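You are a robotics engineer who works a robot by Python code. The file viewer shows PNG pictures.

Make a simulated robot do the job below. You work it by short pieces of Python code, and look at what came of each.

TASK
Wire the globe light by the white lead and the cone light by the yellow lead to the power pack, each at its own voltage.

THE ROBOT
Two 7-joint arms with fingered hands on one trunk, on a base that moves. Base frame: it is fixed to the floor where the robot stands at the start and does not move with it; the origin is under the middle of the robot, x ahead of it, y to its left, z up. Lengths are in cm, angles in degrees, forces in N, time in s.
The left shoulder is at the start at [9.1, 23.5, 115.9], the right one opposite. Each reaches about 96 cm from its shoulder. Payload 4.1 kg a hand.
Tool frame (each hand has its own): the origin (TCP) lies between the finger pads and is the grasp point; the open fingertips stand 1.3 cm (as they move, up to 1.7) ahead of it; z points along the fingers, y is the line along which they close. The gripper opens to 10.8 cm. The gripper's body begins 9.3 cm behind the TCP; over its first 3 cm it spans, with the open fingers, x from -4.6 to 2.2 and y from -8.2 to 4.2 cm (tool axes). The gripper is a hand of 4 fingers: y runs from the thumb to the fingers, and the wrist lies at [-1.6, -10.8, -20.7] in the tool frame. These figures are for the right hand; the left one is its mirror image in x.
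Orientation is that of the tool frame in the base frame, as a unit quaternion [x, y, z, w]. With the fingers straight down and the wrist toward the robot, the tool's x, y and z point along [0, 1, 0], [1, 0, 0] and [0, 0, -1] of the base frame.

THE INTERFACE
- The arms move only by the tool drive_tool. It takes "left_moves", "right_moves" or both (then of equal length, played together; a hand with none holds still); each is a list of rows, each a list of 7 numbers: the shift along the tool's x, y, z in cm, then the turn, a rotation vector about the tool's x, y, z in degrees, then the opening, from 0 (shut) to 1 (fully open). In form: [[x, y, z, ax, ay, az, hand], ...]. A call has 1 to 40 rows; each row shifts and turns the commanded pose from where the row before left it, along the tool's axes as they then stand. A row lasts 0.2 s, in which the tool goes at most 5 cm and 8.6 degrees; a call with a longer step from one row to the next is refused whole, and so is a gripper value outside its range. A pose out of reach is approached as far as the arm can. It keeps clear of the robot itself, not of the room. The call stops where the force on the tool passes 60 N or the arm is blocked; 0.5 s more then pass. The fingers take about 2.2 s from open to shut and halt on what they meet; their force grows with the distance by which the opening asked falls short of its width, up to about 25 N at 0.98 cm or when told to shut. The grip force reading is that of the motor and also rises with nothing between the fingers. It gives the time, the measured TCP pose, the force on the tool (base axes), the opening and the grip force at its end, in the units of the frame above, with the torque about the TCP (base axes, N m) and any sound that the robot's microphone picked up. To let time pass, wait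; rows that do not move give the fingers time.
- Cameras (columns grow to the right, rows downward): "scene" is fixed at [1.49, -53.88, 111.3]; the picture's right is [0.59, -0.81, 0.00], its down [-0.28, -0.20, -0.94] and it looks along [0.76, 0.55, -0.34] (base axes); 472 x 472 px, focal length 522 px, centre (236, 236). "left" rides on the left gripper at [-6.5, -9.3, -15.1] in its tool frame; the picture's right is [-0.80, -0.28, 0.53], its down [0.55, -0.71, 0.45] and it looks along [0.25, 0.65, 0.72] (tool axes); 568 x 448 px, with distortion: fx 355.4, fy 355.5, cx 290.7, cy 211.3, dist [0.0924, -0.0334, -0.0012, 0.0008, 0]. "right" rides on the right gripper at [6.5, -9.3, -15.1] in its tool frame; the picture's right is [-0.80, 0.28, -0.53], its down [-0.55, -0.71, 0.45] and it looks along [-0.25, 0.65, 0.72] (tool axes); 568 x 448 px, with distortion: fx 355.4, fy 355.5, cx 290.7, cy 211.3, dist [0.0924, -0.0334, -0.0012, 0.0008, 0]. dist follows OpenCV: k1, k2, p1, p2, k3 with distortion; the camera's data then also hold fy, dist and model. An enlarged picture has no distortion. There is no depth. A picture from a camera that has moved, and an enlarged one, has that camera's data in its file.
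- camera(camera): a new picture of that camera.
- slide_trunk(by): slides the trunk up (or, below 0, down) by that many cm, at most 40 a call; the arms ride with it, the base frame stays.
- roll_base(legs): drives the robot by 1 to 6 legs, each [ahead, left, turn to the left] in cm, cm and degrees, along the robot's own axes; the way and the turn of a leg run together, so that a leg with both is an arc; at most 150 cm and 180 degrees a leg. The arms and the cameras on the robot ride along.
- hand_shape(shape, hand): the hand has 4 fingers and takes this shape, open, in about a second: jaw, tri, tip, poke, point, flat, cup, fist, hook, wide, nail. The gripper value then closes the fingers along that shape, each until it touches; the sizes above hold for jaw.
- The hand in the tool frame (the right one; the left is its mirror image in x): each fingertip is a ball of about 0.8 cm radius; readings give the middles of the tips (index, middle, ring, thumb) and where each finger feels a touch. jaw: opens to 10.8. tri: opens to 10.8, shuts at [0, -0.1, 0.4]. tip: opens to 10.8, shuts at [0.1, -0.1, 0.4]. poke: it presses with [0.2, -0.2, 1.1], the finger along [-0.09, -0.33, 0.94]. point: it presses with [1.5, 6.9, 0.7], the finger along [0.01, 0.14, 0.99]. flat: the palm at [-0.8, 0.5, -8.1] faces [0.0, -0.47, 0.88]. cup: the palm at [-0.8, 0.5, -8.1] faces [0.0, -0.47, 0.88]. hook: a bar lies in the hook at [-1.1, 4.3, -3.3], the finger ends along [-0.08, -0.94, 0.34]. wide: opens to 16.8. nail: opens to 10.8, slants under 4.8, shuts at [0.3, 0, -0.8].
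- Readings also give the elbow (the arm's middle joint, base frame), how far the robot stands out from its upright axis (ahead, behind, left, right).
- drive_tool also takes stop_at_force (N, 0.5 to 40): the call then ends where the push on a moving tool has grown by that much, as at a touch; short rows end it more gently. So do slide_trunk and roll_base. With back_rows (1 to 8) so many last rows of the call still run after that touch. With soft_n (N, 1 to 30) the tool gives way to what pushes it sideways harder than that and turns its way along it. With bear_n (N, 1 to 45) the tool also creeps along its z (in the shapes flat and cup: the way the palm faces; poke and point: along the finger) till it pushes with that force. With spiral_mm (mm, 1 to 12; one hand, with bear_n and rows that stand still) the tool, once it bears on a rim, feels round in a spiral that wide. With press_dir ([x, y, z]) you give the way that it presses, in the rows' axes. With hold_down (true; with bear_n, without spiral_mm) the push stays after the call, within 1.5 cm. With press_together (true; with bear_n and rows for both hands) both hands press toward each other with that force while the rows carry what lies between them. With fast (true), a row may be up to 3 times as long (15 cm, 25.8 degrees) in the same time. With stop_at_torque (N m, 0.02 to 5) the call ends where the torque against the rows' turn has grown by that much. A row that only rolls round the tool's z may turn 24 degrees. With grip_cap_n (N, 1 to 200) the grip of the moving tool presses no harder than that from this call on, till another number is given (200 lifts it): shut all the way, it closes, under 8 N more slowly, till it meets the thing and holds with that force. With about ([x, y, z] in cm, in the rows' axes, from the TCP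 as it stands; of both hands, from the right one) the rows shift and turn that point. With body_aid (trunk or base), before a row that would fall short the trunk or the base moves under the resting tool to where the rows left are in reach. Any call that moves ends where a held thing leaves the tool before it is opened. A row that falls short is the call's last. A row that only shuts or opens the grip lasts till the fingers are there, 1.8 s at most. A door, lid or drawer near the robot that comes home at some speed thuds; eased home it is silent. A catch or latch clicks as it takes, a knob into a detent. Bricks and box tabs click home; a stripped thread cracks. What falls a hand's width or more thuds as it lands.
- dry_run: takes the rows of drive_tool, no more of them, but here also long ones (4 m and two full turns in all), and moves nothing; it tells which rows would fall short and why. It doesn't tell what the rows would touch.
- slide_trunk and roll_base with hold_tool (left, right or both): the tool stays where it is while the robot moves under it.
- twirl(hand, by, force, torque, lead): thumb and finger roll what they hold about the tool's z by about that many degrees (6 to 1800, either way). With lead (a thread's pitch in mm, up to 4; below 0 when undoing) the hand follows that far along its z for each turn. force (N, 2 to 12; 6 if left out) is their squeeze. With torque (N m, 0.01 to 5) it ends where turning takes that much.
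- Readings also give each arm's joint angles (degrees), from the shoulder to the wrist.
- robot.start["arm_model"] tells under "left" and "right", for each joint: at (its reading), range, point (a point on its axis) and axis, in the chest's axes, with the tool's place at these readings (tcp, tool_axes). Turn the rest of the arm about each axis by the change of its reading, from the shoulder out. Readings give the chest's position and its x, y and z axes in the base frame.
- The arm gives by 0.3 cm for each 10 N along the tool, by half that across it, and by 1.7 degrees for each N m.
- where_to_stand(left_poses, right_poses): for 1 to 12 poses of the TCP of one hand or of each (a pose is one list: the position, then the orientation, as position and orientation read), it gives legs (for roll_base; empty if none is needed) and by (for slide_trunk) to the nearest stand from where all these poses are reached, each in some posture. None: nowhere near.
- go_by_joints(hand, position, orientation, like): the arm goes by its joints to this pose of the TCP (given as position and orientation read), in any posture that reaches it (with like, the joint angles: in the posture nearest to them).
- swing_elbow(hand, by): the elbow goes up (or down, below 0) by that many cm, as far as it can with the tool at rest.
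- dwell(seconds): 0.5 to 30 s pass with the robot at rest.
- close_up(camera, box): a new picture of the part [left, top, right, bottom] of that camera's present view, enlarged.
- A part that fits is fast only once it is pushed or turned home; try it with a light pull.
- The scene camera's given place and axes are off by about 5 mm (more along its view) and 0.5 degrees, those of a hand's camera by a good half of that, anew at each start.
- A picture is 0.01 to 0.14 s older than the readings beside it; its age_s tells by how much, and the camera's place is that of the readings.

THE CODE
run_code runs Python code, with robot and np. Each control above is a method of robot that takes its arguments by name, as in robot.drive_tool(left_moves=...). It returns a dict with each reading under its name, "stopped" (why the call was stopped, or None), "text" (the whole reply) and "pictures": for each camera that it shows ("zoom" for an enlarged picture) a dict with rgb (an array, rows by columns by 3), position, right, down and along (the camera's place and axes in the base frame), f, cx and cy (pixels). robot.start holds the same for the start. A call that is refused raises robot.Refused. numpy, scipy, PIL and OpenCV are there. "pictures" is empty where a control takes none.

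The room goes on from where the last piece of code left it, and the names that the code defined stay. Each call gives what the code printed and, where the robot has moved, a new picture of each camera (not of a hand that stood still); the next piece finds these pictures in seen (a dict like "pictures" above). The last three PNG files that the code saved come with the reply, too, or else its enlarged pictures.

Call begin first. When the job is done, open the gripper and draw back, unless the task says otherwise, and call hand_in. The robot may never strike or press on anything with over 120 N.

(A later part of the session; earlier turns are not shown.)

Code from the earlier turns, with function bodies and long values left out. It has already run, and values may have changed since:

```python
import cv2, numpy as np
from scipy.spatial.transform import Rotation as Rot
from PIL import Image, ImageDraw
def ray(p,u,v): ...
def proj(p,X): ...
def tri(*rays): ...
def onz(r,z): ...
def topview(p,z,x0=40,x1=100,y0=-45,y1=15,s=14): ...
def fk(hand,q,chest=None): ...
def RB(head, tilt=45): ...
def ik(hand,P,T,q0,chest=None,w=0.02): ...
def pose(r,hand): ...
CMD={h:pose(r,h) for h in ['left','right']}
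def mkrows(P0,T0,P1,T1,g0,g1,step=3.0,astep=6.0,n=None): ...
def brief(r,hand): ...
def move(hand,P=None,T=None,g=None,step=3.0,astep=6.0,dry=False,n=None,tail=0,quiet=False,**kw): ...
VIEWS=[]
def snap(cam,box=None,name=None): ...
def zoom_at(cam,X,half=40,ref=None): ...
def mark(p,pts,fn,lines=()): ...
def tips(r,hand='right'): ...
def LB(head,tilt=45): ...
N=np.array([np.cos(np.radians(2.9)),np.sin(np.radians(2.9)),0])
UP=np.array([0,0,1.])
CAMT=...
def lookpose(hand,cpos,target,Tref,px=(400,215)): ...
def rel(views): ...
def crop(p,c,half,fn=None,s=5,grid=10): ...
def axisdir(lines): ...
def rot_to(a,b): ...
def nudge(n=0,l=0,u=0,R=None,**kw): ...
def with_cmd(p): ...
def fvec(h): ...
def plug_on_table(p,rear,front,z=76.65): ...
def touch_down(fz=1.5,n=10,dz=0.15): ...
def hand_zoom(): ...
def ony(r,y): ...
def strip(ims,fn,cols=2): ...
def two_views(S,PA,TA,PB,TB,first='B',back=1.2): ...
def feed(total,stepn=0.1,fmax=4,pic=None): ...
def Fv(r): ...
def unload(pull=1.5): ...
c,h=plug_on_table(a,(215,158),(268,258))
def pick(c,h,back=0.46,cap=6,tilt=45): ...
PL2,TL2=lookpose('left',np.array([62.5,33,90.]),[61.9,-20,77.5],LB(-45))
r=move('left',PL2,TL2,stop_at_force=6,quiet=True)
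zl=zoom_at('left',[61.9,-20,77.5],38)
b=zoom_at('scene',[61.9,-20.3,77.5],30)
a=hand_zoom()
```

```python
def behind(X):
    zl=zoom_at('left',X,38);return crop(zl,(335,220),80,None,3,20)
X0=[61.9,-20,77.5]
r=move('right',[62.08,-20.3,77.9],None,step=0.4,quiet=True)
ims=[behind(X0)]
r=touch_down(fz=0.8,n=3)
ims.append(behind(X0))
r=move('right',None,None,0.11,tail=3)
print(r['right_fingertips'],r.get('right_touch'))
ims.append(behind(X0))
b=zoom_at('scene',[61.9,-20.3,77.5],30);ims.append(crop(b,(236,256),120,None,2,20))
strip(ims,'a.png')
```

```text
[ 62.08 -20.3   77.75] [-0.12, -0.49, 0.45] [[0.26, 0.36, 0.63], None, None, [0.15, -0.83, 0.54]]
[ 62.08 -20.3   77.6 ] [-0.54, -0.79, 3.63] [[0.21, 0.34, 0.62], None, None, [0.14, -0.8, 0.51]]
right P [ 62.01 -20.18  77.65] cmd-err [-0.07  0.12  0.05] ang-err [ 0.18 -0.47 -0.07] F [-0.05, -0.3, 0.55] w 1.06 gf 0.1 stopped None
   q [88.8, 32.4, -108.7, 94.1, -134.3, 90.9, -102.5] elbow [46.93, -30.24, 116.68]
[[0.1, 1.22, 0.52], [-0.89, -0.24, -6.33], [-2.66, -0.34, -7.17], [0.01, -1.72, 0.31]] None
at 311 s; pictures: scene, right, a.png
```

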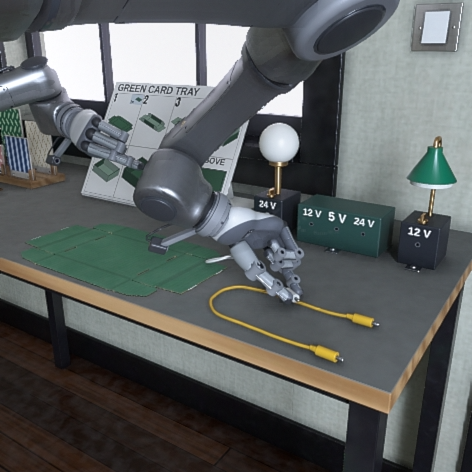

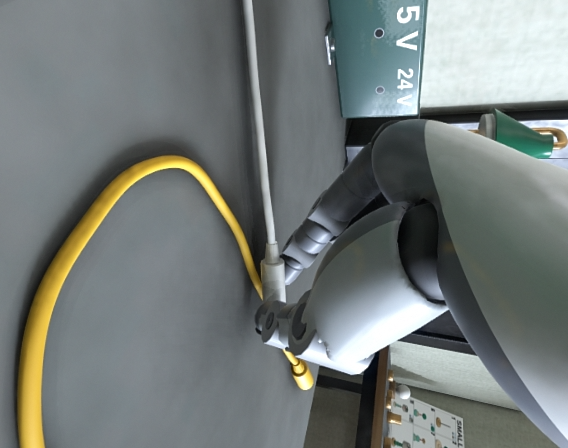

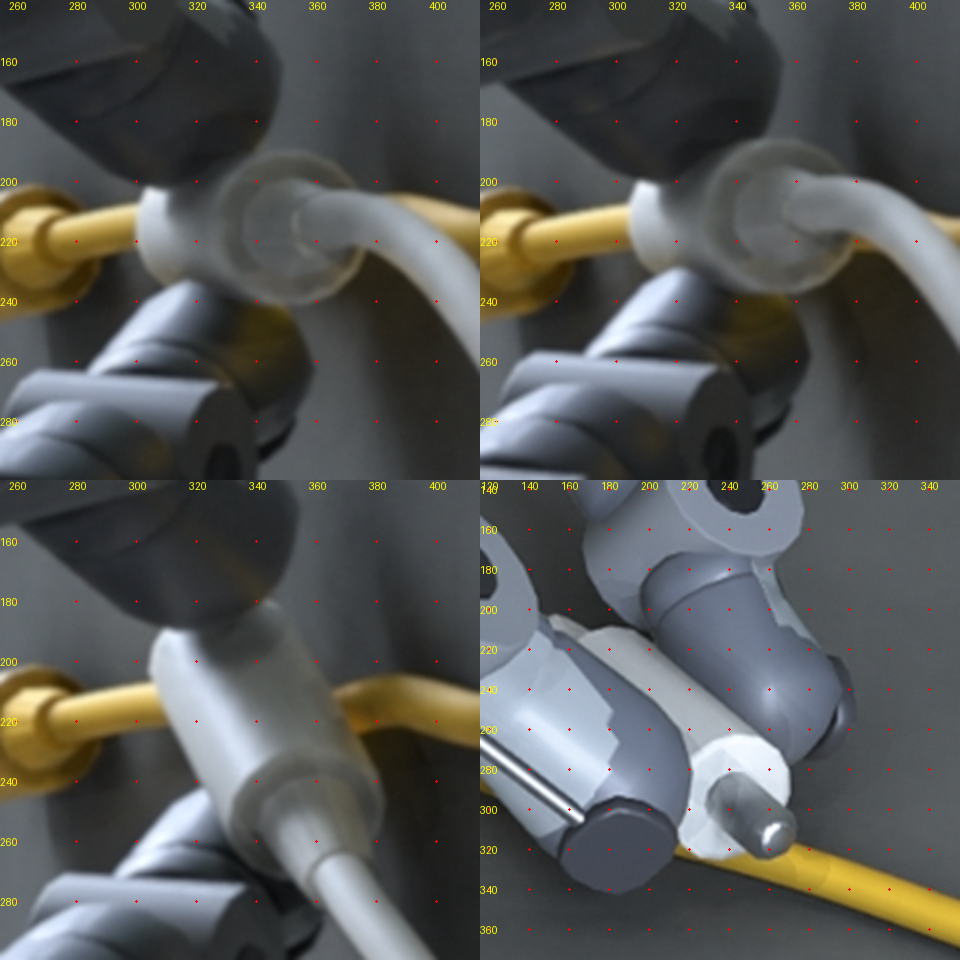

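```python
r=move('right',None,None,0.24,tail=2,quiet=True)
r=move('right',CMD['right'][0]+[0,0.3,2.2],None,step=0.5,quiet=True)
v1=hz=zoom_at('right',[62,-19.8,78],60)
r=move('left',CMD['left'][0]+[0,7,2],None,quiet=True)
r=move('right',[62.3,-19.2,79.8],RB(-114),step=0.6,astep=4)
v2=zoom_at('right',[62,-19.8,78],60)
b=zoom_at('scene',[62,-19.8,78],30)
zl=zoom_at('left',[62,-19.8,77.5],38)
strip([crop(v1,(250,220),120,None,2,20),crop(v2,(250,220),120,None,2,20),crop(b,(236,270),120,None,2,20),crop(zl,(335,220),120,None,2,20)],'a.png')
```

```text
right P [ 62.17 -19.04  79.77] cmd-err [-0.13  0.16 -0.03] ang-err [ 0.07 -0.36 -0.52] F [0.0, 0.0, -0.8] w 2.87 gf 0.0 stopped None
   q [87.8, 27.4, -103.2, 77.2, -120.8, 101.5, -100.0] elbow [47.42, -27.6, 115.28]
at 316 s; pictures: scene, right, left, a.png
```

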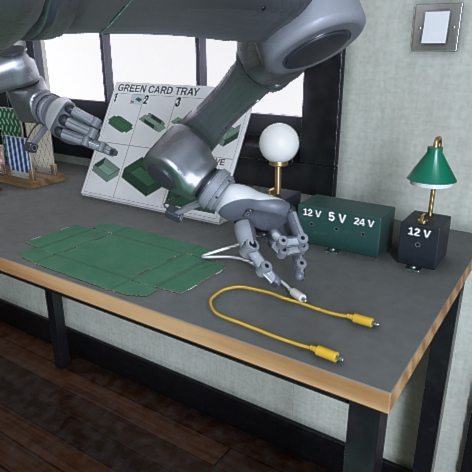

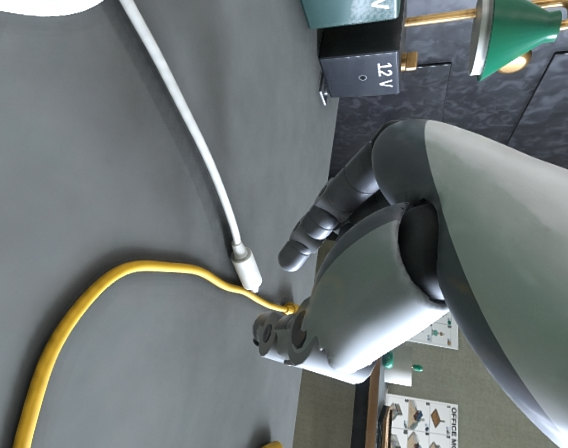

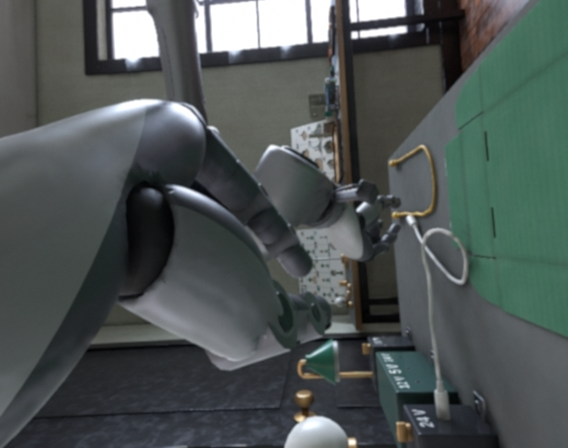

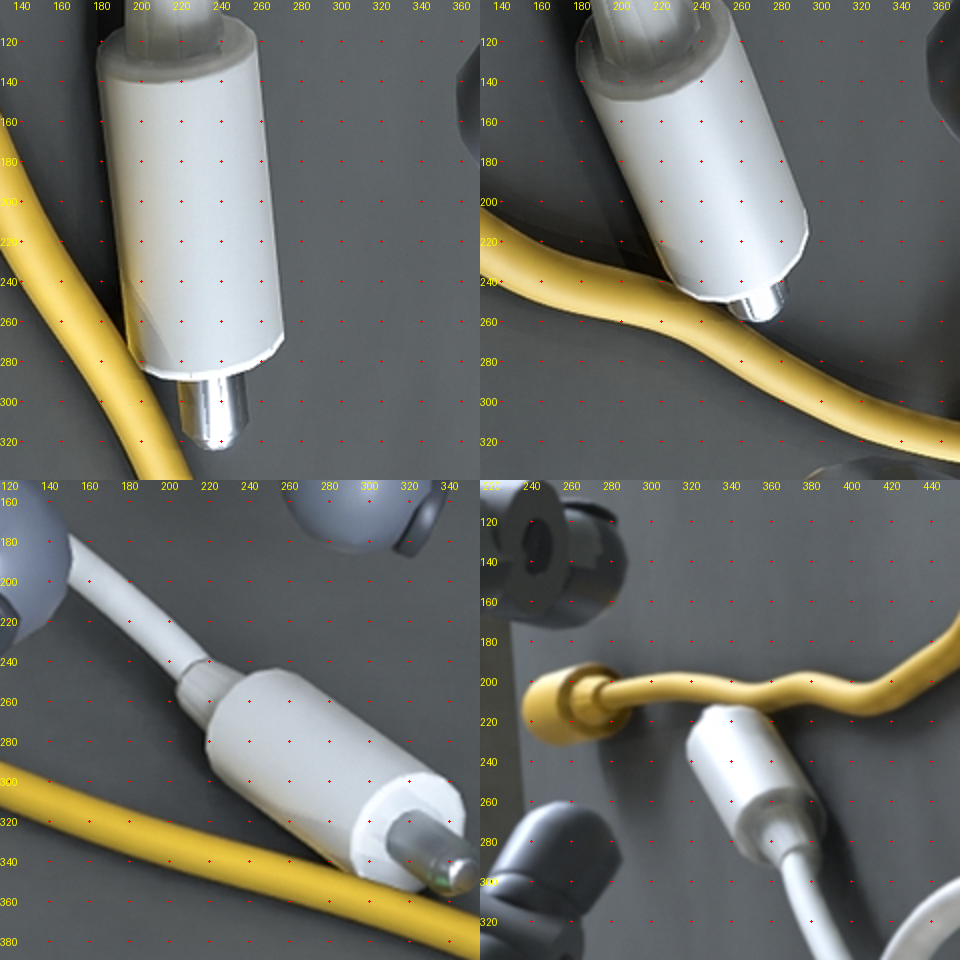

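```python
c,h=plug_on_table(v2,(216,120),(258,224))
f=fvec(h);l=np.cross(UP,f)
P=c-0.46*f;P[2]=77.65
r=move('right',[P[0],P[1],79],RB(h),0.25,step=1,quiet=True)
r=move('right',P,RB(h),0.25,step=0.5,stop_at_force=2.5,quiet=True)
r=move('right',P+3.8*l,None,step=0.3,stop_at_force=3,quiet=True)
r=move('right',P+3.2*l+[0,0,2.4],None,step=0.6,quiet=True)
def RBR(head,tilt,roll): return Rot.from_rotvec(fvec(head)*np.radians(roll)).as_matrix()@RB(head,tilt)
TE=RBR(-87.1,45,20)
r=move('right',[74,-20,88],RB(-90),0.3,step=2)
move('right',[83.8,-20,87],TE,dry=True)
```

```text
rear [ 63.58 -19.63  76.65] front [ 62.41 -21.97  76.65] len 2.614092311344501 heading -116.6959274722252
right P [ 73.81 -19.95  87.87] cmd-err [-0.19  0.05 -0.13] ang-err [-0.   -0.2  -0.27] F [-0.2, 0.4, 0.1] w 3.27 gf 0.1 stopped None
   q [95.4, 33.7, -103.1, 75.3, -127.8, 82.7, -124.2] elbow [46.71, -30.08, 121.17]
every row is in reach
right fingertips at the last pose, as now bent (base frame): [[86.0, -20.2, 87.5], [81.7, -17.2, 90.9], [80.7, -17.9, 92.5], [81.4, -20.6, 86.1]]
at 325 s; pictures: scene, right
```

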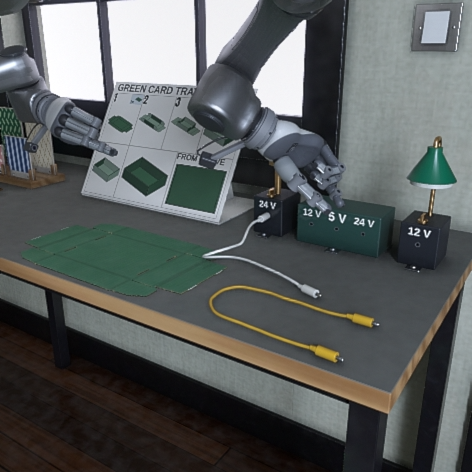

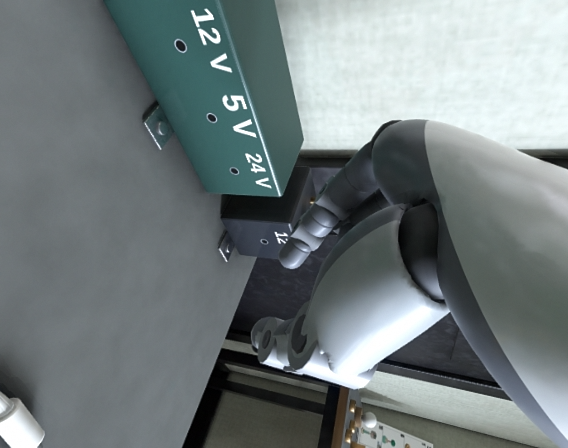

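```python
r=move('right',[81.5,-20.5,86.5],TE,0.3,step=1.2,astep=4,stop_at_force=3)
PG,TG=lookpose('left',np.array([66,22,112.]),[83,-10,88],LB(-25));print(PG)
r=move('left',PG,TG,quiet=True,stop_at_force=6)
zl=zoom_at('left',[82,-10,88],110);Image.fromarray(zl['rgb']).save('a.png')
```

```text
right P [ 81.55 -20.67  86.5 ] cmd-err [ 0.05 -0.17  0.  ] ang-err [ 0.34 -0.47 -0.07] F [0.0, 0.8, 0.0] w 3.27 gf 0.0 stopped None
   q [92.2, 29.4, -107.1, 69.3, -146.7, 77.3, -107.6] elbow [47.08, -27.8, 118.16]
[ 76.92   7.46 106.9 ]
at 338 s; pictures: scene, right, left, a.png
```

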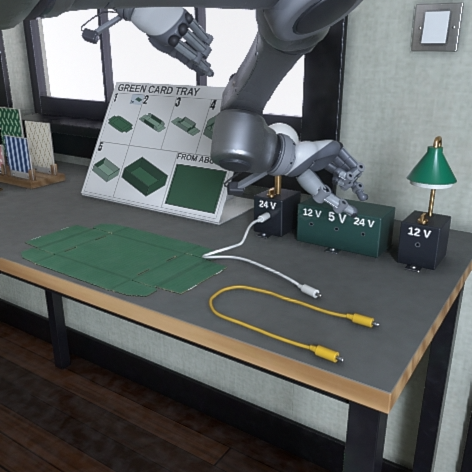

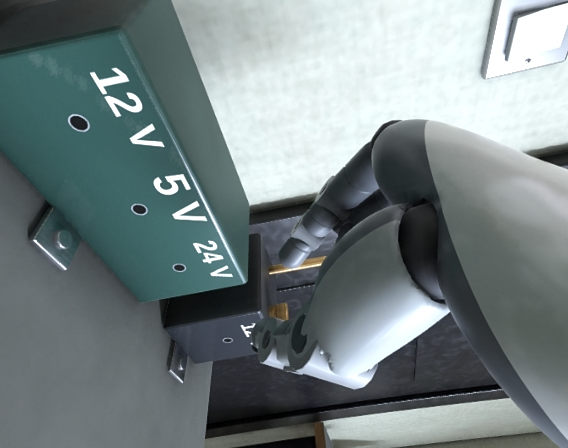

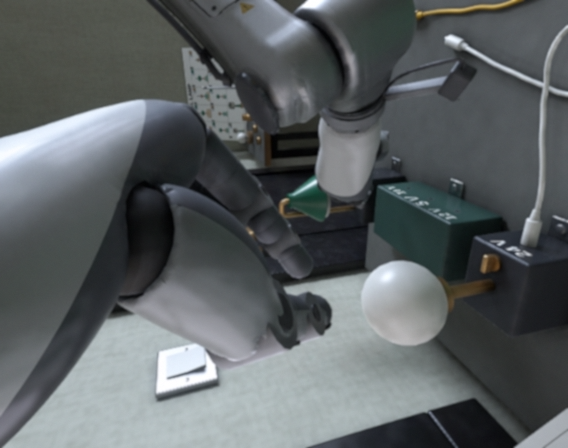

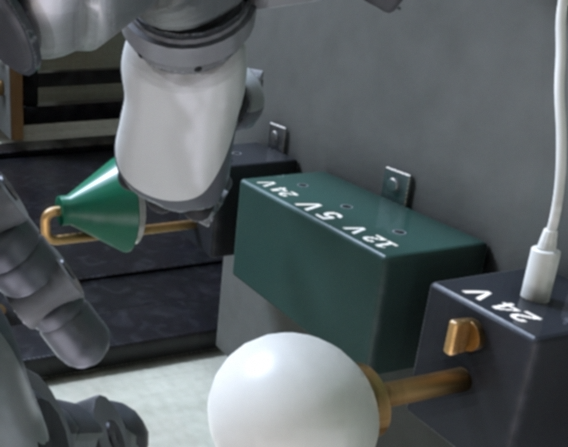

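```python
r=move('right',[83.9,-20.5,86],TE,0.22,step=0.8,stop_at_force=3,quiet=True)
r=move('right',[83.9,-20.5,84.7],TE,0.22,step=0.5,stop_at_force=3,quiet=True)
def creep(dv,n=12,fmax=1.2):
    dv=np.array(dv,float);u=dv/np.linalg.norm(dv)
    for i in range(n):
        r=move('right',CMD['right'][0]+dv,None,None,tail=3,quiet=True)
        F=np.array(r.get('right_mean force',r['right_force']));t=r.get('right_touch')
        P,T=CMD['right']
        print(P,F,[None if x is None else P+T@np.array(x) for x in t] if t else None)
        if -F@u>fmax or r['stopped']: break
    return r
r=creep([0,0,-0.12])
r=move('right',CMD['right'][0]+[0,0,0.3],None,quiet=True)
r=creep(0.15*N,n=14)
a=snap('right',[200,200,390,350]);Image.fromarray(a['rgb']).save('a.png')
r=move('right',CMD['right'][0]-1.0*N+[0,0,2.5],None,step=0.8,quiet=True)
```

```text
[ 83.9  -20.5   84.58] [ 0.14 -0.08  0.09] None
[ 83.9  -20.5   84.46] [ 0.42 -0.11 -0.11] None
[ 83.9  -20.5   84.34] [ 0.05 -0.19 -0.09] None
[ 83.9  -20.5   84.22] [-0.04  0.02  0.61] None
[ 83.9 -20.5  84.1] [ 0.01  0.03 -0.17] None
[ 83.9  -20.5   83.98] [ 0.09  0.04 -0.15] None
[ 83.9  -20.5   83.86] [-0.19  0.04  0.18] None
[ 83.9  -20.5   83.74] [-0.3  -0.07  0.73] [array([ 86.31, -21.13,  83.37]), None, None, None]
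[ 83.9  -20.5   83.62] [0.58 0.12 2.5 ] [array([ 86.4 , -21.06,  83.32]), None, None, None]
[ 84.05 -20.49  83.92] [0.5  0.22 0.1 ] None
[ 84.2  -20.48  83.92] [0.13 0.19 0.59] None
[ 84.35 -20.48  83.92] [-0.18 -0.07  0.06] None
[ 84.5  -20.47  83.92] [ 0.49 -0.19  0.09] [array([ 86.86, -21.07,  83.56]), None, None, None]
[ 84.65 -20.46  83.92] [0.12 0.19 0.4 ] None
[ 84.8  -20.45  83.92] [ 0.11  0.24 -0.09] None
[ 84.95 -20.45  83.92] [-0.03 -0.12  0.05] None
[ 85.1  -20.44  83.92] [0.09 0.19 0.05] None
[ 85.25 -20.43  83.92] [-0.01 -0.41 -0.08] None
[ 85.4  -20.42  83.92] [ 0.26 -0.04 -0.28] None
[ 85.55 -20.42  83.92] [ 0.05 -0.43 -0.21] None
[ 85.7  -20.41  83.92] [0.26 0.16 0.07] None
[ 85.85 -20.4   83.92] [-0.85  0.23  0.45] [None, None, None, array([ 84.67, -20.78,  83.06])]
[ 86.   -20.39  83.92] [-1.27  0.13 -0.44] [None, None, None, array([ 84.76, -20.69,  83.04])]
at 365 s; pictures: scene, right, a.png
```

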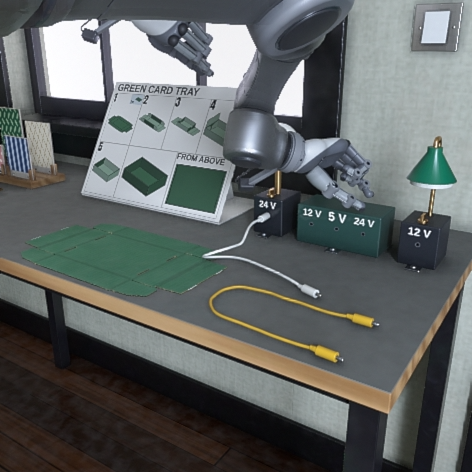

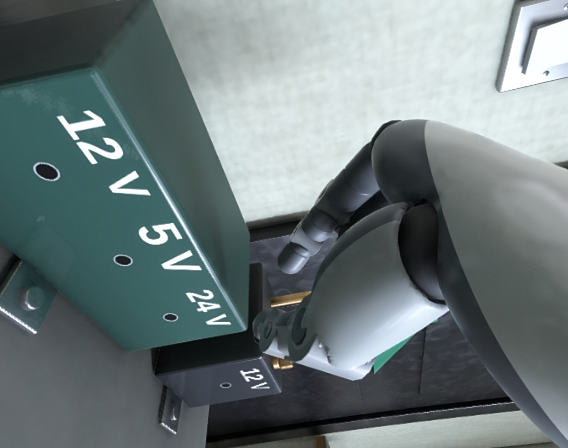

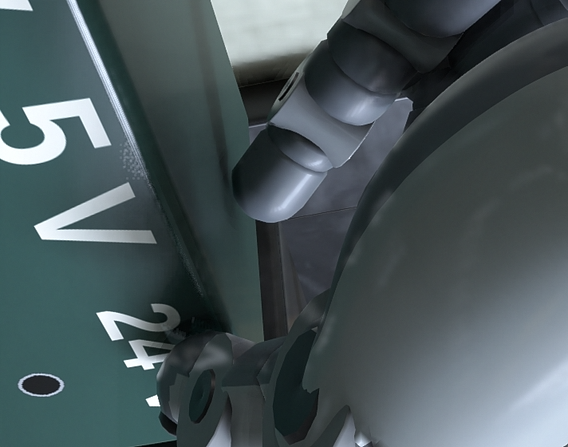

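```python
r=move('left',[66,24,100],LB(-30),quiet=True)
r=move('right',[76,-20.5,88],RB(-92),0.24,step=2,quiet=True)
r=move('right',[66,-21.3,80],RB(-108),0.24,step=1.5,astep=5,stop_at_force=4)
a=zoom_at('right',[65.5,-22,77.5],60);Image.fromarray(a['rgb']).save('a.png')
b=zoom_at('scene',[65.5,-22,78],30);Image.fromarray(b['rgb']).save('b.png')
```

```text
right P [ 66.16 -21.52  79.95] cmd-err [ 0.16 -0.22 -0.05] ang-err [ 0.18 -0.67 -0.33] F [-0.2, -0.1, -0.3] w 2.65 gf 0.1 stopped None
   q [88.7, 29.3, -105.8, 75.2, -123.9, 93.9, -106.0] elbow [47.25, -29.05, 116.44]
at 374 s; pictures: scene, right, left, a.png, b.png
```

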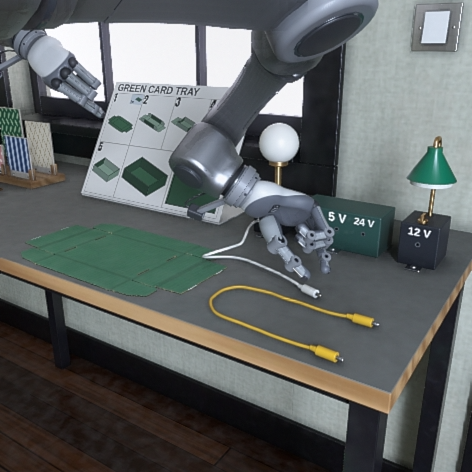

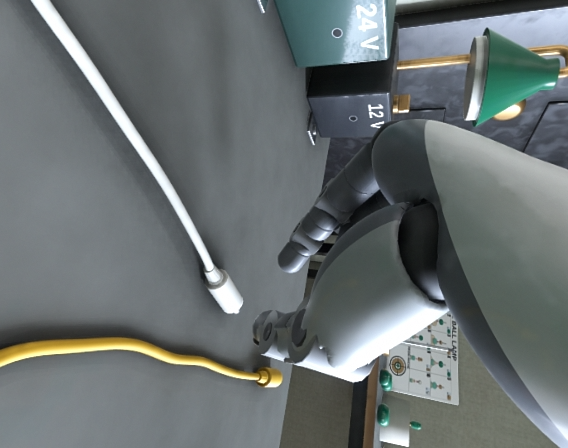

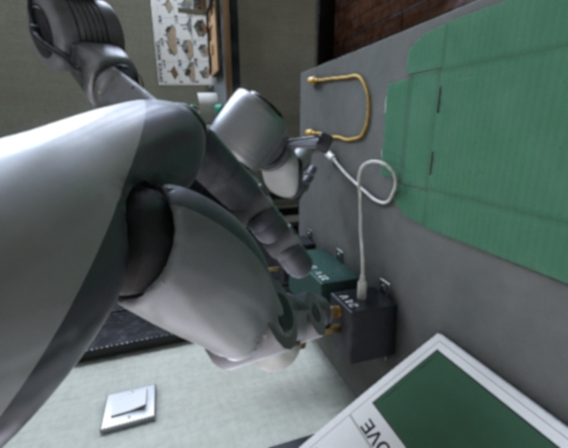

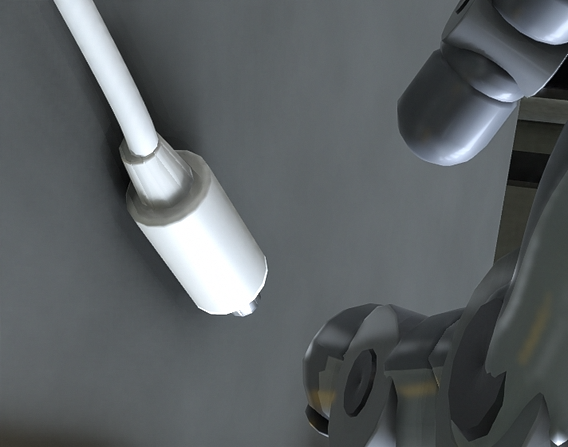

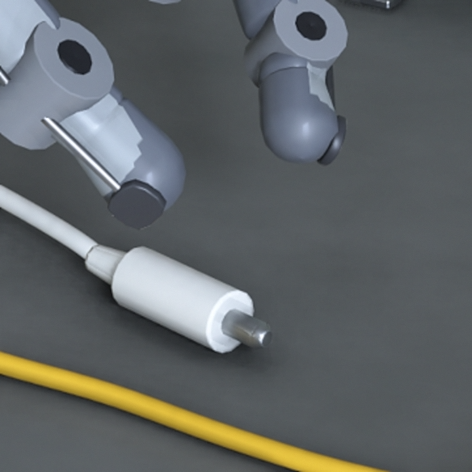

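```python
def in_hand(p,px,depth=0.55,tilt=45):
    # pixel of the right camera -> (forward, left) in the hand's heading frame at given depth below the TCP
    q=dict(p);c=CAMT['right'];T=RB(0,tilt)
    q['position']=T@c['pos']
    for k in ['right','down','along']: q[k]=T@c[k]
    return onz(ray(q,*px),-depth)
hz=[p for p in VIEWS if p['cam']=='right' and abs(p['f']-1779)<30][-1]
hzr=hand_zoom()
print('last pick rear',in_hand(hzr,(243,118)),'front',in_hand(hzr,(298,285)))
c,h=plug_on_table(a,(167,188),(231,284))
def around(c,h,back=0.75,tilt=45):
    f=fvec(h);P=c-back*f;P[2]=78.8
    move('right',P,RB(h,tilt),0.23,step=0.6,astep=4,quiet=True);P[2]=77.5
    r=move('right',P,RB(h,tilt),0.23,step=0.5,stop_at_force=2.5,quiet=True)
    if r['stopped']: return r
    r=touch_down()
    global a,b
    a=hand_zoom();ims=[crop(a,(270,230),200,None,2,20)]
    b=zoom_at('scene',c+[0,0,1],30);crop(b,(236,256),200,'b.png',2,20)
    strip(ims,'a.png');return r
r=around(c,h)
```

```text
last pick rear [-1.48  0.1  -0.55] front [ 1.4  -0.03 -0.55]
rear [ 65.41 -20.06  76.65] front [ 64.7  -22.72  76.65] len 2.7538984889666094 heading -104.92945001994309
[ 65.25 -20.67  77.35] [-0.12, -0.08, 0.08] None
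[ 65.25 -20.67  77.2 ] [0.31, -0.68, 2.37] [[0.37, 2.15, 1.32], None, None, [0.23, -2.36, 1.36]]
at 378 s; pictures: scene, right, b.png, a.png
```

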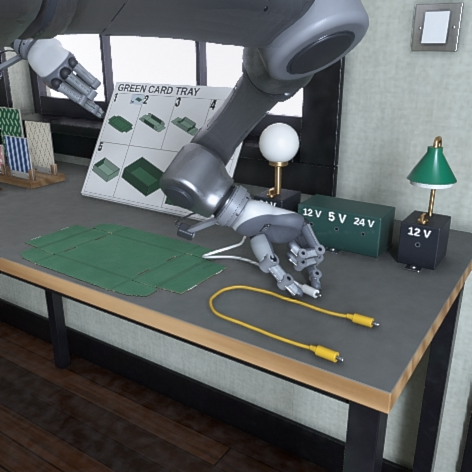

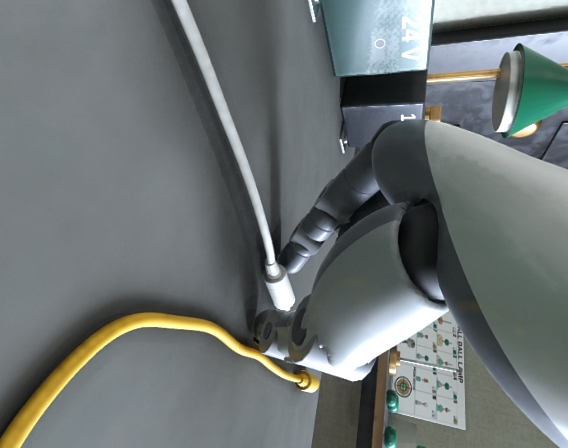

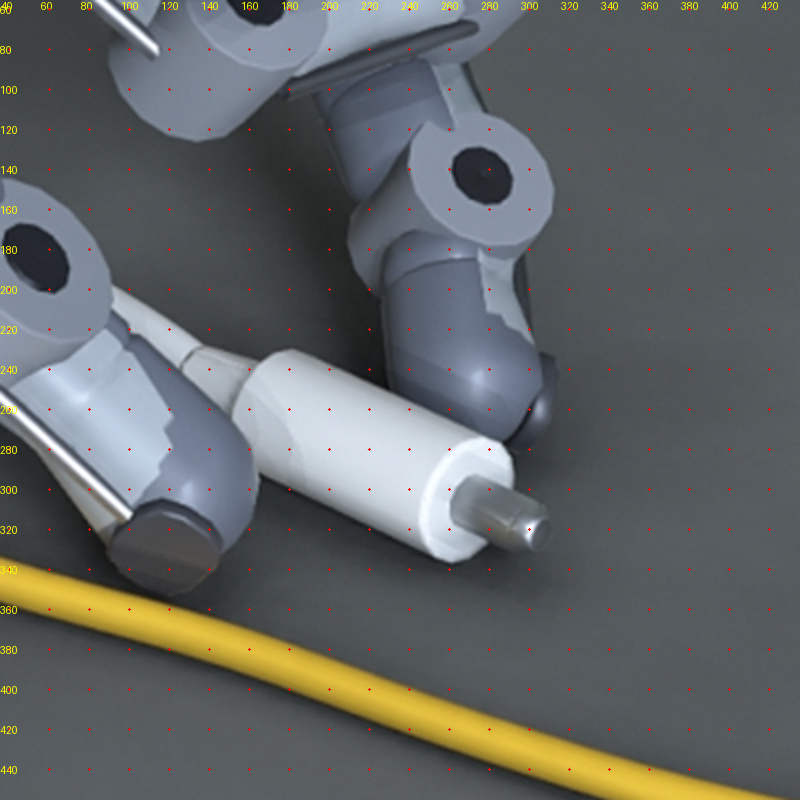

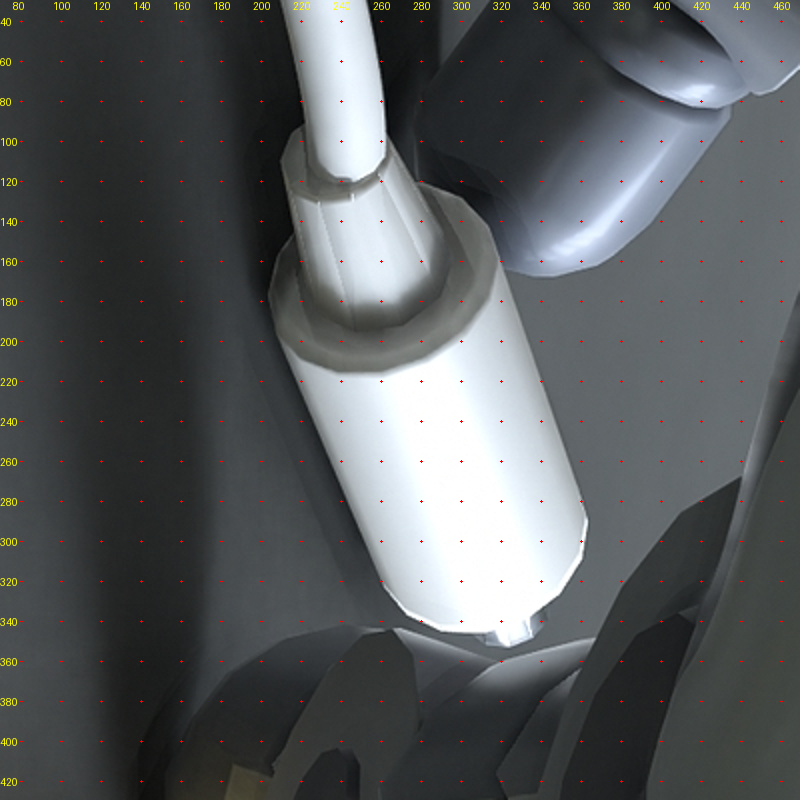

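```python
print('rear',in_hand(a,(261,167)),'front',in_hand(a,(311,303)))
def depth(r):
    t=r.get('right_touch')
    if not t or t[0] is None or t[3] is None: return None
    return round(0.707*(t[0][0]+t[0][2]+t[3][0]+t[3][2])/2,2)
def close_lift(cap=8,dz=1.5):
    r=move('right',None,None,0.0,tail=4,grip_cap_n=cap,quiet=True)
    r=move('right',CMD['right'][0]+[0,0,dz],None,None,step=0.5,tail=2)
    print(r['right_fingertips'],r.get('right_touch'),depth(r));return r
r=move('right',CMD['right'][0]+0.2*fvec(h)+[0,0,0.02],None,None,tail=1,quiet=True)
r=close_lift()
ims=[crop(hand_zoom(),(250,200),120,None,2,20)]
r=move('right',[78,-20.5,80],RB(-90),step=1.2,astep=4,quiet=True);print(depth(r),r['right_gripper_force'])
ims.append(crop(hand_zoom(),(250,200),120,None,2,20))
strip(ims,'a.png')
```

```text
rear [-0.65  0.1  -0.55] front [ 1.95  0.08 -0.55]
right P [ 65.29 -20.93  78.36] cmd-err [ 0.09 -0.07 -0.36] ang-err [-0.02 -0.4  -0.47] F [-0.05, 0.4, -0.58] w 0.0 gf 3.5 stopped None
   q [88.1, 28.8, -107.0, 77.7, -125.4, 92.8, -104.6] elbow [47.13, -28.39, 115.75]
[[0.13, 0.84, 0.63], [-0.92, -0.34, -6.04], [-2.67, -0.55, -6.83], [0.03, -1.43, 0.49]] [[0.29, 0.36, 0.59], None, None, [0.12, -0.82, 0.64]] 0.58
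0.51 3.6
at 384 s; pictures: scene, right, a.png
```

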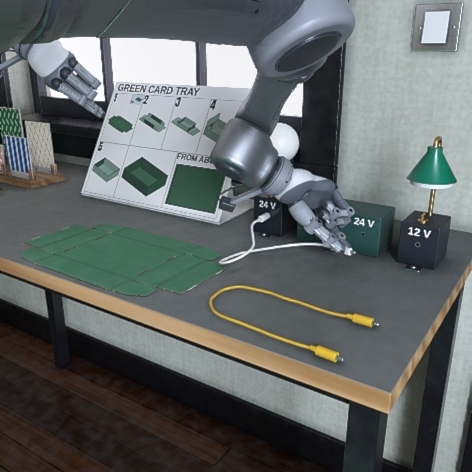

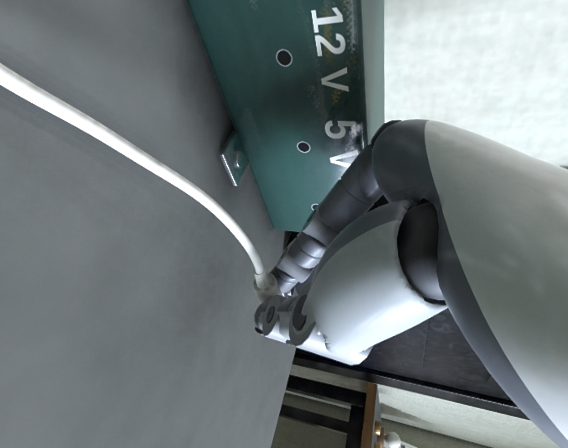

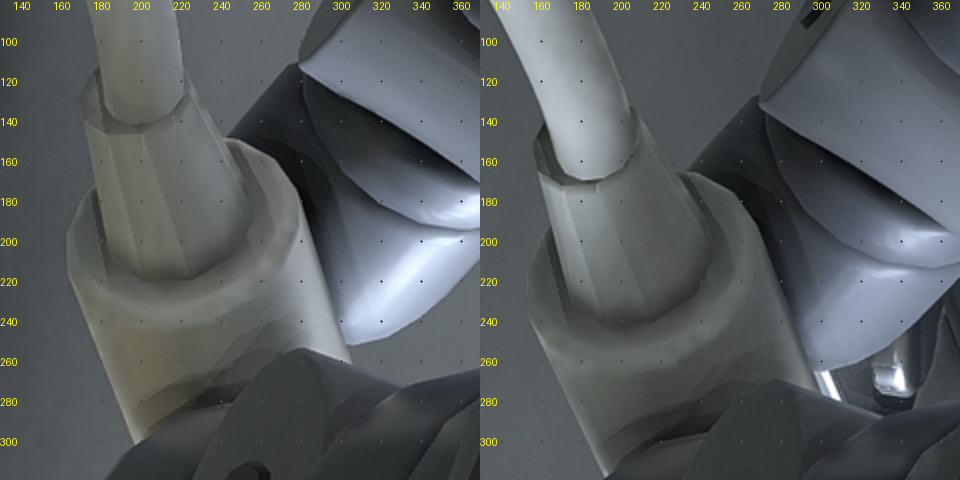

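```python
r=move('right',[79.5,-20.5,85.8],TE,step=1.0,astep=4,quiet=True);print(depth(r),r['right_gripper_force'])
r=move('right',[84.5,-20.5,85.6],TE,step=0.8,stop_at_force=3);print(depth(r),r['right_touch'],r['right_fingertips'])
a=hand_zoom();b=zoom_at('scene',[84.5,-20.5,84.5],25)
strip([crop(a,(250,200),120,None,2,20),crop(b,(236,236),120,None,2,20)],'a.png')
```

```text
0.54 3.9
right P [ 84.29 -20.61  85.36] cmd-err [-0.21 -0.11 -0.24] ang-err [ 0.05 -0.2  -0.32] F [-0.5, 0.6, -0.1] w 0.0 gf 3.5 stopped None
   q [91.1, 25.4, -108.5, 58.9, -144.7, 71.5, -110.5] elbow [47.59, -25.87, 116.92]
0.53 [[0.18, 0.07, 0.56], None, None, [0.12, -1.0, 0.64]] [[0.2, 0.62, 0.56], [-0.94, -0.28, -5.9], [-2.74, -0.64, -6.62], [-0.02, -1.56, 0.38]]
at 389 s; pictures: scene, right, a.png
```

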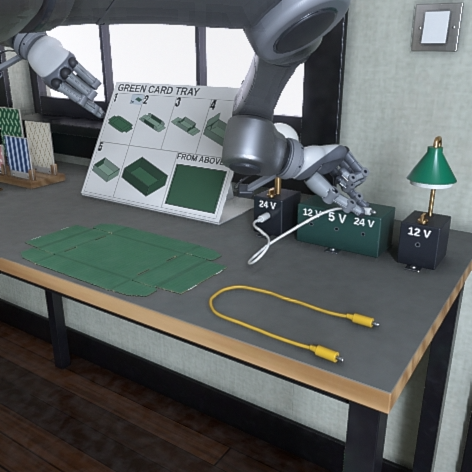

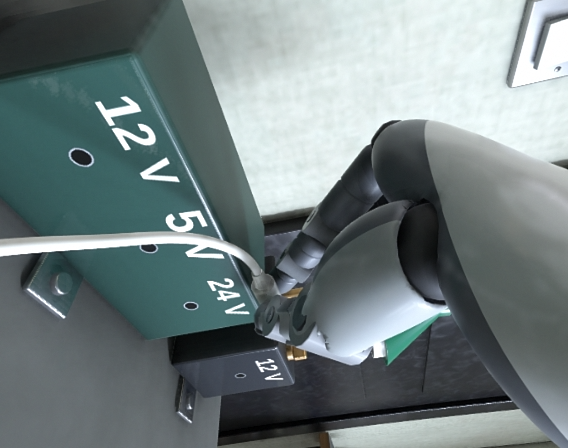

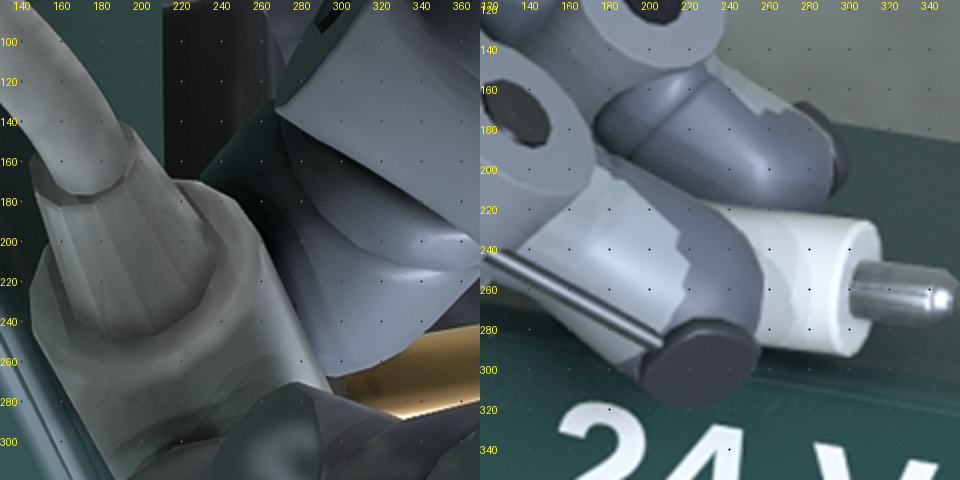

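```python
r=move('right',[84.7,-20.5,85.25],TE,step=0.4,quiet=True)
UPR=Rot.from_rotvec(fvec(-87.1)*np.radians(20)).apply(UP)
def state(r):
    F=np.array(r.get('right_mean force',r['right_force']))
    print(CMD['right'][0],'F',F,'w',r['right_gripper_width'],'gf',r['right_gripper_force'],'depth',depth(r),r.get('right_touch'));return F
def hz2():
    a=hand_zoom();b=zoom_at('scene',[84.5,-20.5,84.3],25)
    return [crop(a,(250,220),120,None,2,20),crop(b,(236,236),120,None,2,20)]
for i in range(6):
    r=move('right',CMD['right'][0]-0.12*UP,None,tail=3,quiet=True);F=state(r)
    if F[2]>0.9 or r['stopped']: break
ims=hz2()
r=move('right',None,None,0.0,tail=1,grip_cap_n=2,quiet=True)
for i in range(3):
    r=move('right',CMD['right'][0]-0.12*UPR,None,tail=3,quiet=True);F=state(r)
    if F[2]>7 or r['stopped']: break
ims+=hz2();strip(ims,'a.png')
```

```text
[ 84.7  -20.5   85.13] F [-0.76  0.35  1.71] w 0.0 gf 8.1 depth 0.49 [[0.2, 0.09, 0.62], None, None, [0.06, -0.96, 0.5]]
[ 84.74 -20.5   85.02] F [-0.73 -0.12  3.11] w 0.0 gf 2.2 depth 0.52 [[0.22, 0.19, 0.58], None, None, [0.02, -0.97, 0.66]]
[ 84.78 -20.5   84.9 ] F [-1.62  0.43  4.73] w 0.0 gf 2.0 depth 0.51 [[0.16, 0.1, 0.6], None, None, [0.06, -1.06, 0.62]]
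[ 84.82 -20.49  84.79] F [-3.11 -0.08  6.59] w 0.0 gf 1.8 depth 0.53 [[0.19, 0.07, 0.63], None, None, [0.12, -1.05, 0.57]]
at 394 s; pictures: scene, right, a.png
```

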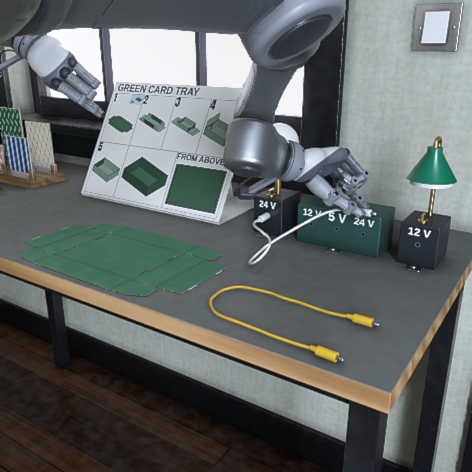

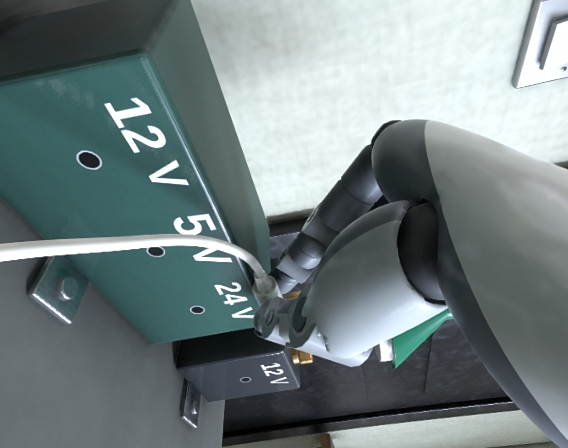

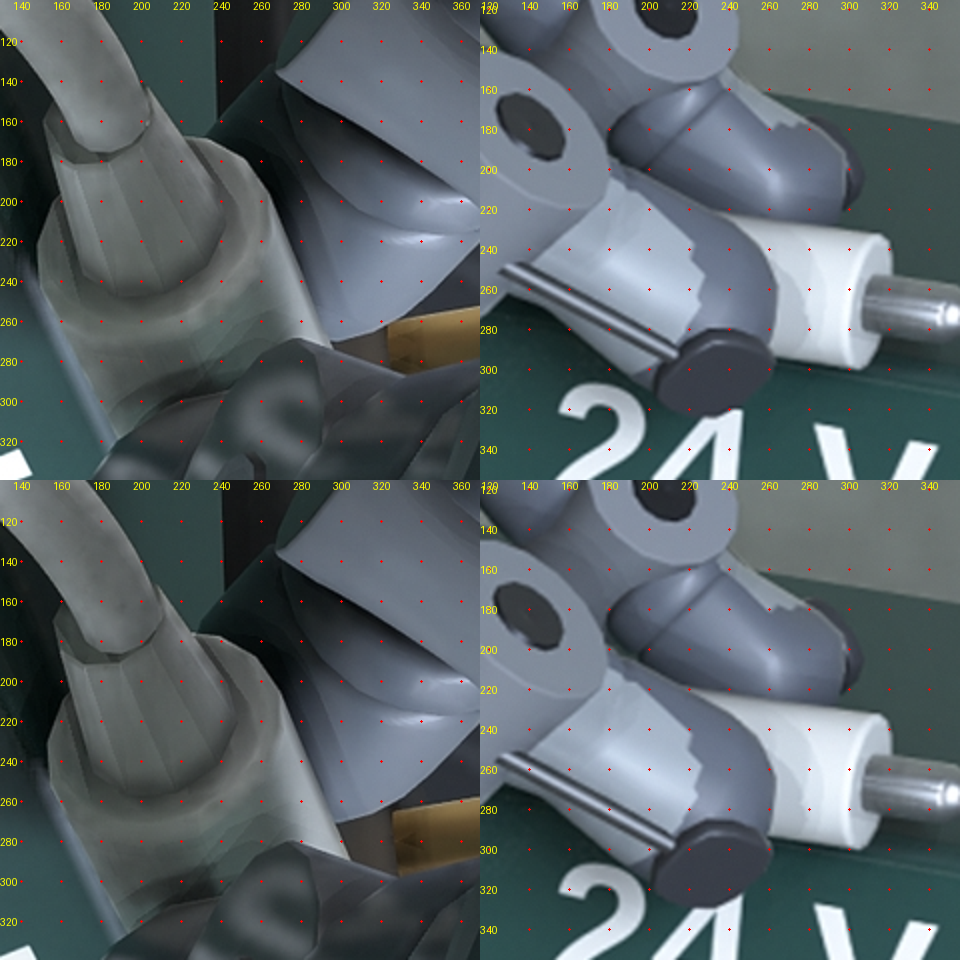

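```python
r=move('right',None,None,0.05,tail=4,quiet=True);F=state(r);print(r['right_fingertips'])
ims=hz2();strip(ims,'a.png')
```

```text
[ 84.82 -20.49  84.79] F [-0.25  0.06  0.4 ] w 0.35 gf 0.2 depth None [None, None, None, [0.25, -1.38, 0.56]]
[[0.11, 0.88, 0.6], [-0.92, -0.39, -5.58], [-2.76, -0.64, -6.43], [-0.06, -1.97, 0.38]]
at 397 s; pictures: scene, right, a.png
```

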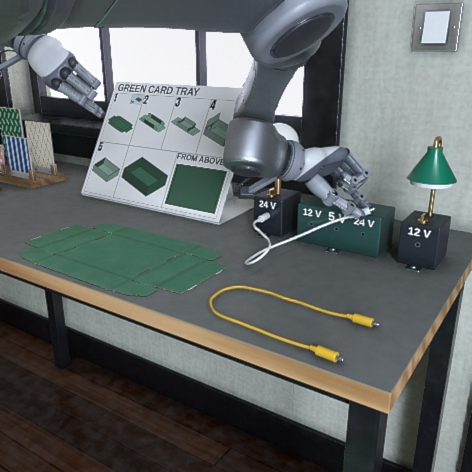

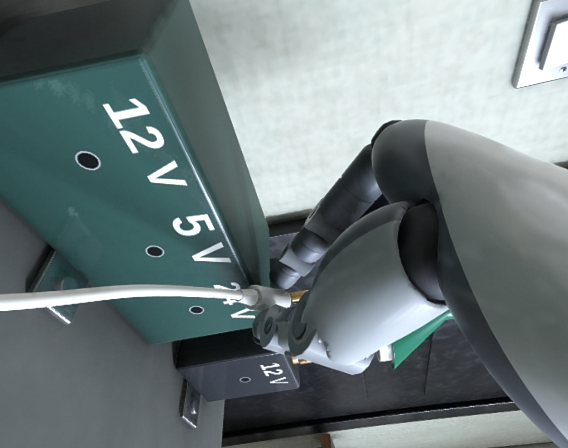

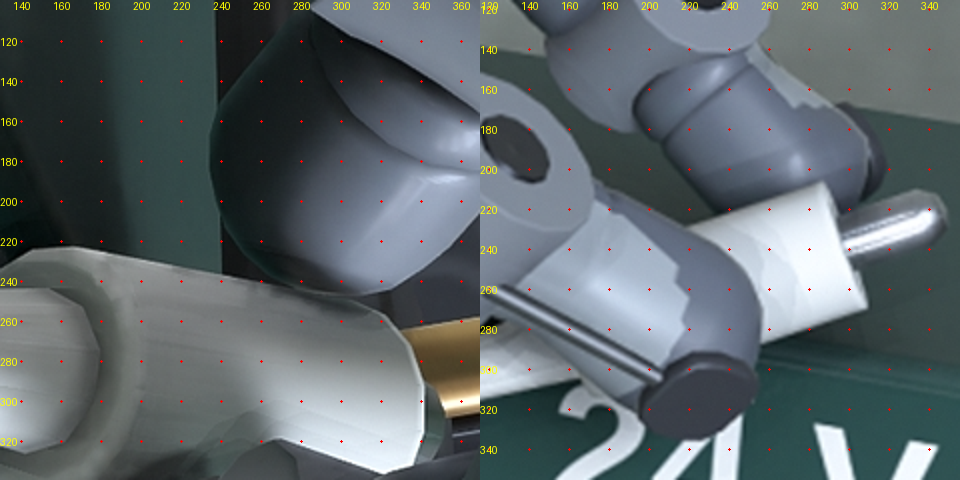

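```python
r=move('right',None,None,0.0,tail=4,grip_cap_n=8,quiet=True);F=state(r);print(r['right_fingertips'],r['stopped'])
ims=hz2();strip(ims,'a.png')
```

```text
[ 84.82 -20.49  84.79] F [-1.12 -0.2   0.39] w 0.28 gf 4.7 depth 0.54 [[0.08, 0.07, 0.69], None, None, [0.25, -1.21, 0.5]]
[[0.28, 0.59, 0.48], [-0.9, -0.22, -6.0], [-2.73, -0.61, -6.84], [-0.1, -1.72, 0.37]] None
at 399 s; pictures: scene, a.png
```

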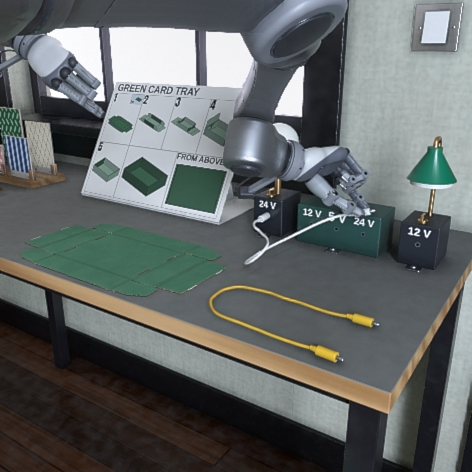

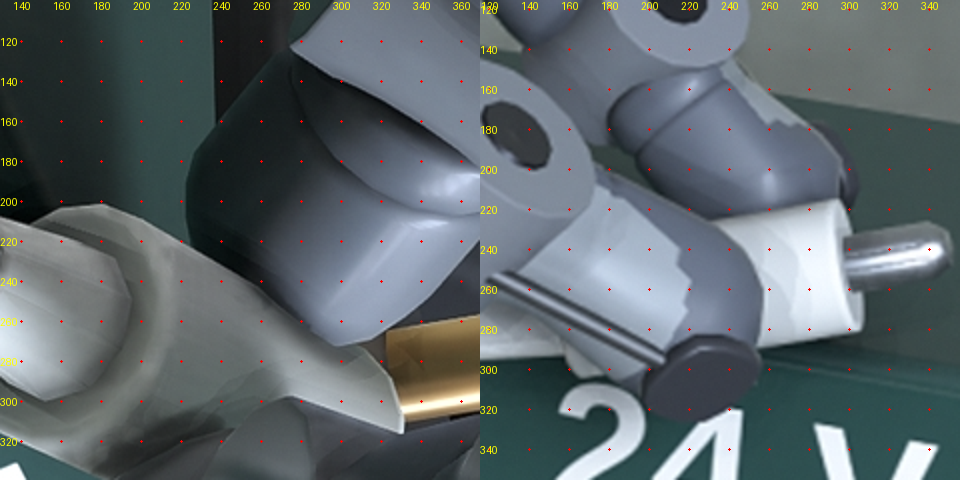

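```python
r=move('right',[84.2,-20.5,85.4],TE,step=0.5,quiet=True)
r=move('right',[79,-20.5,84.5],RBR(-85,45,10),step=0.8,astep=4,quiet=True);print(depth(r))
r=move('right',[73,-22,78.2],RB(-85),step=1,astep=4,quiet=True);print(depth(r))
r=move('right',[73,-22,77.45],None,step=0.3,stop_at_force=2,quiet=True);print(depth(r))
r=move('right',None,None,0.24,tail=3,quiet=True)
r=move('right',[73,-21.6,79.8],RB(-88),step=0.6)
a=zoom_at('right',[73,-22,77.5],60);Image.fromarray(a['rgb']).save('a.png')
b=zoom_at('scene',[73,-22,78],30);Image.fromarray(b['rgb']).save('b.png')
```

```text
right P [ 84.26 -20.71  85.09] cmd-err [ 0.06 -0.21 -0.31] ang-err [ 0.06 -0.16 -0.24] F [0.5, -0.4, 1.4] w 0.0 gf 7.9 stopped stopped in row 2 (right hand): the held thing left the tool; the commanded pose is now the measured one
   q [91.1, 25.5, -108.8, 59.4, -144.9, 71.6, -109.9] elbow [47.58, -25.78, 116.55]
None
None
None
right P [ 72.93 -21.57  79.82] cmd-err [-0.07  0.03  0.02] ang-err [ 0.18 -0.05  0.21] F [0.0, -0.3, 0.5] w 2.54 gf 0.0 stopped None
   q [91.1, 31.2, -109.9, 74.7, -131.0, 76.0, -117.7] elbow [46.99, -29.74, 117.94]
at 409 s; pictures: scene, right, a.png, b.png
```

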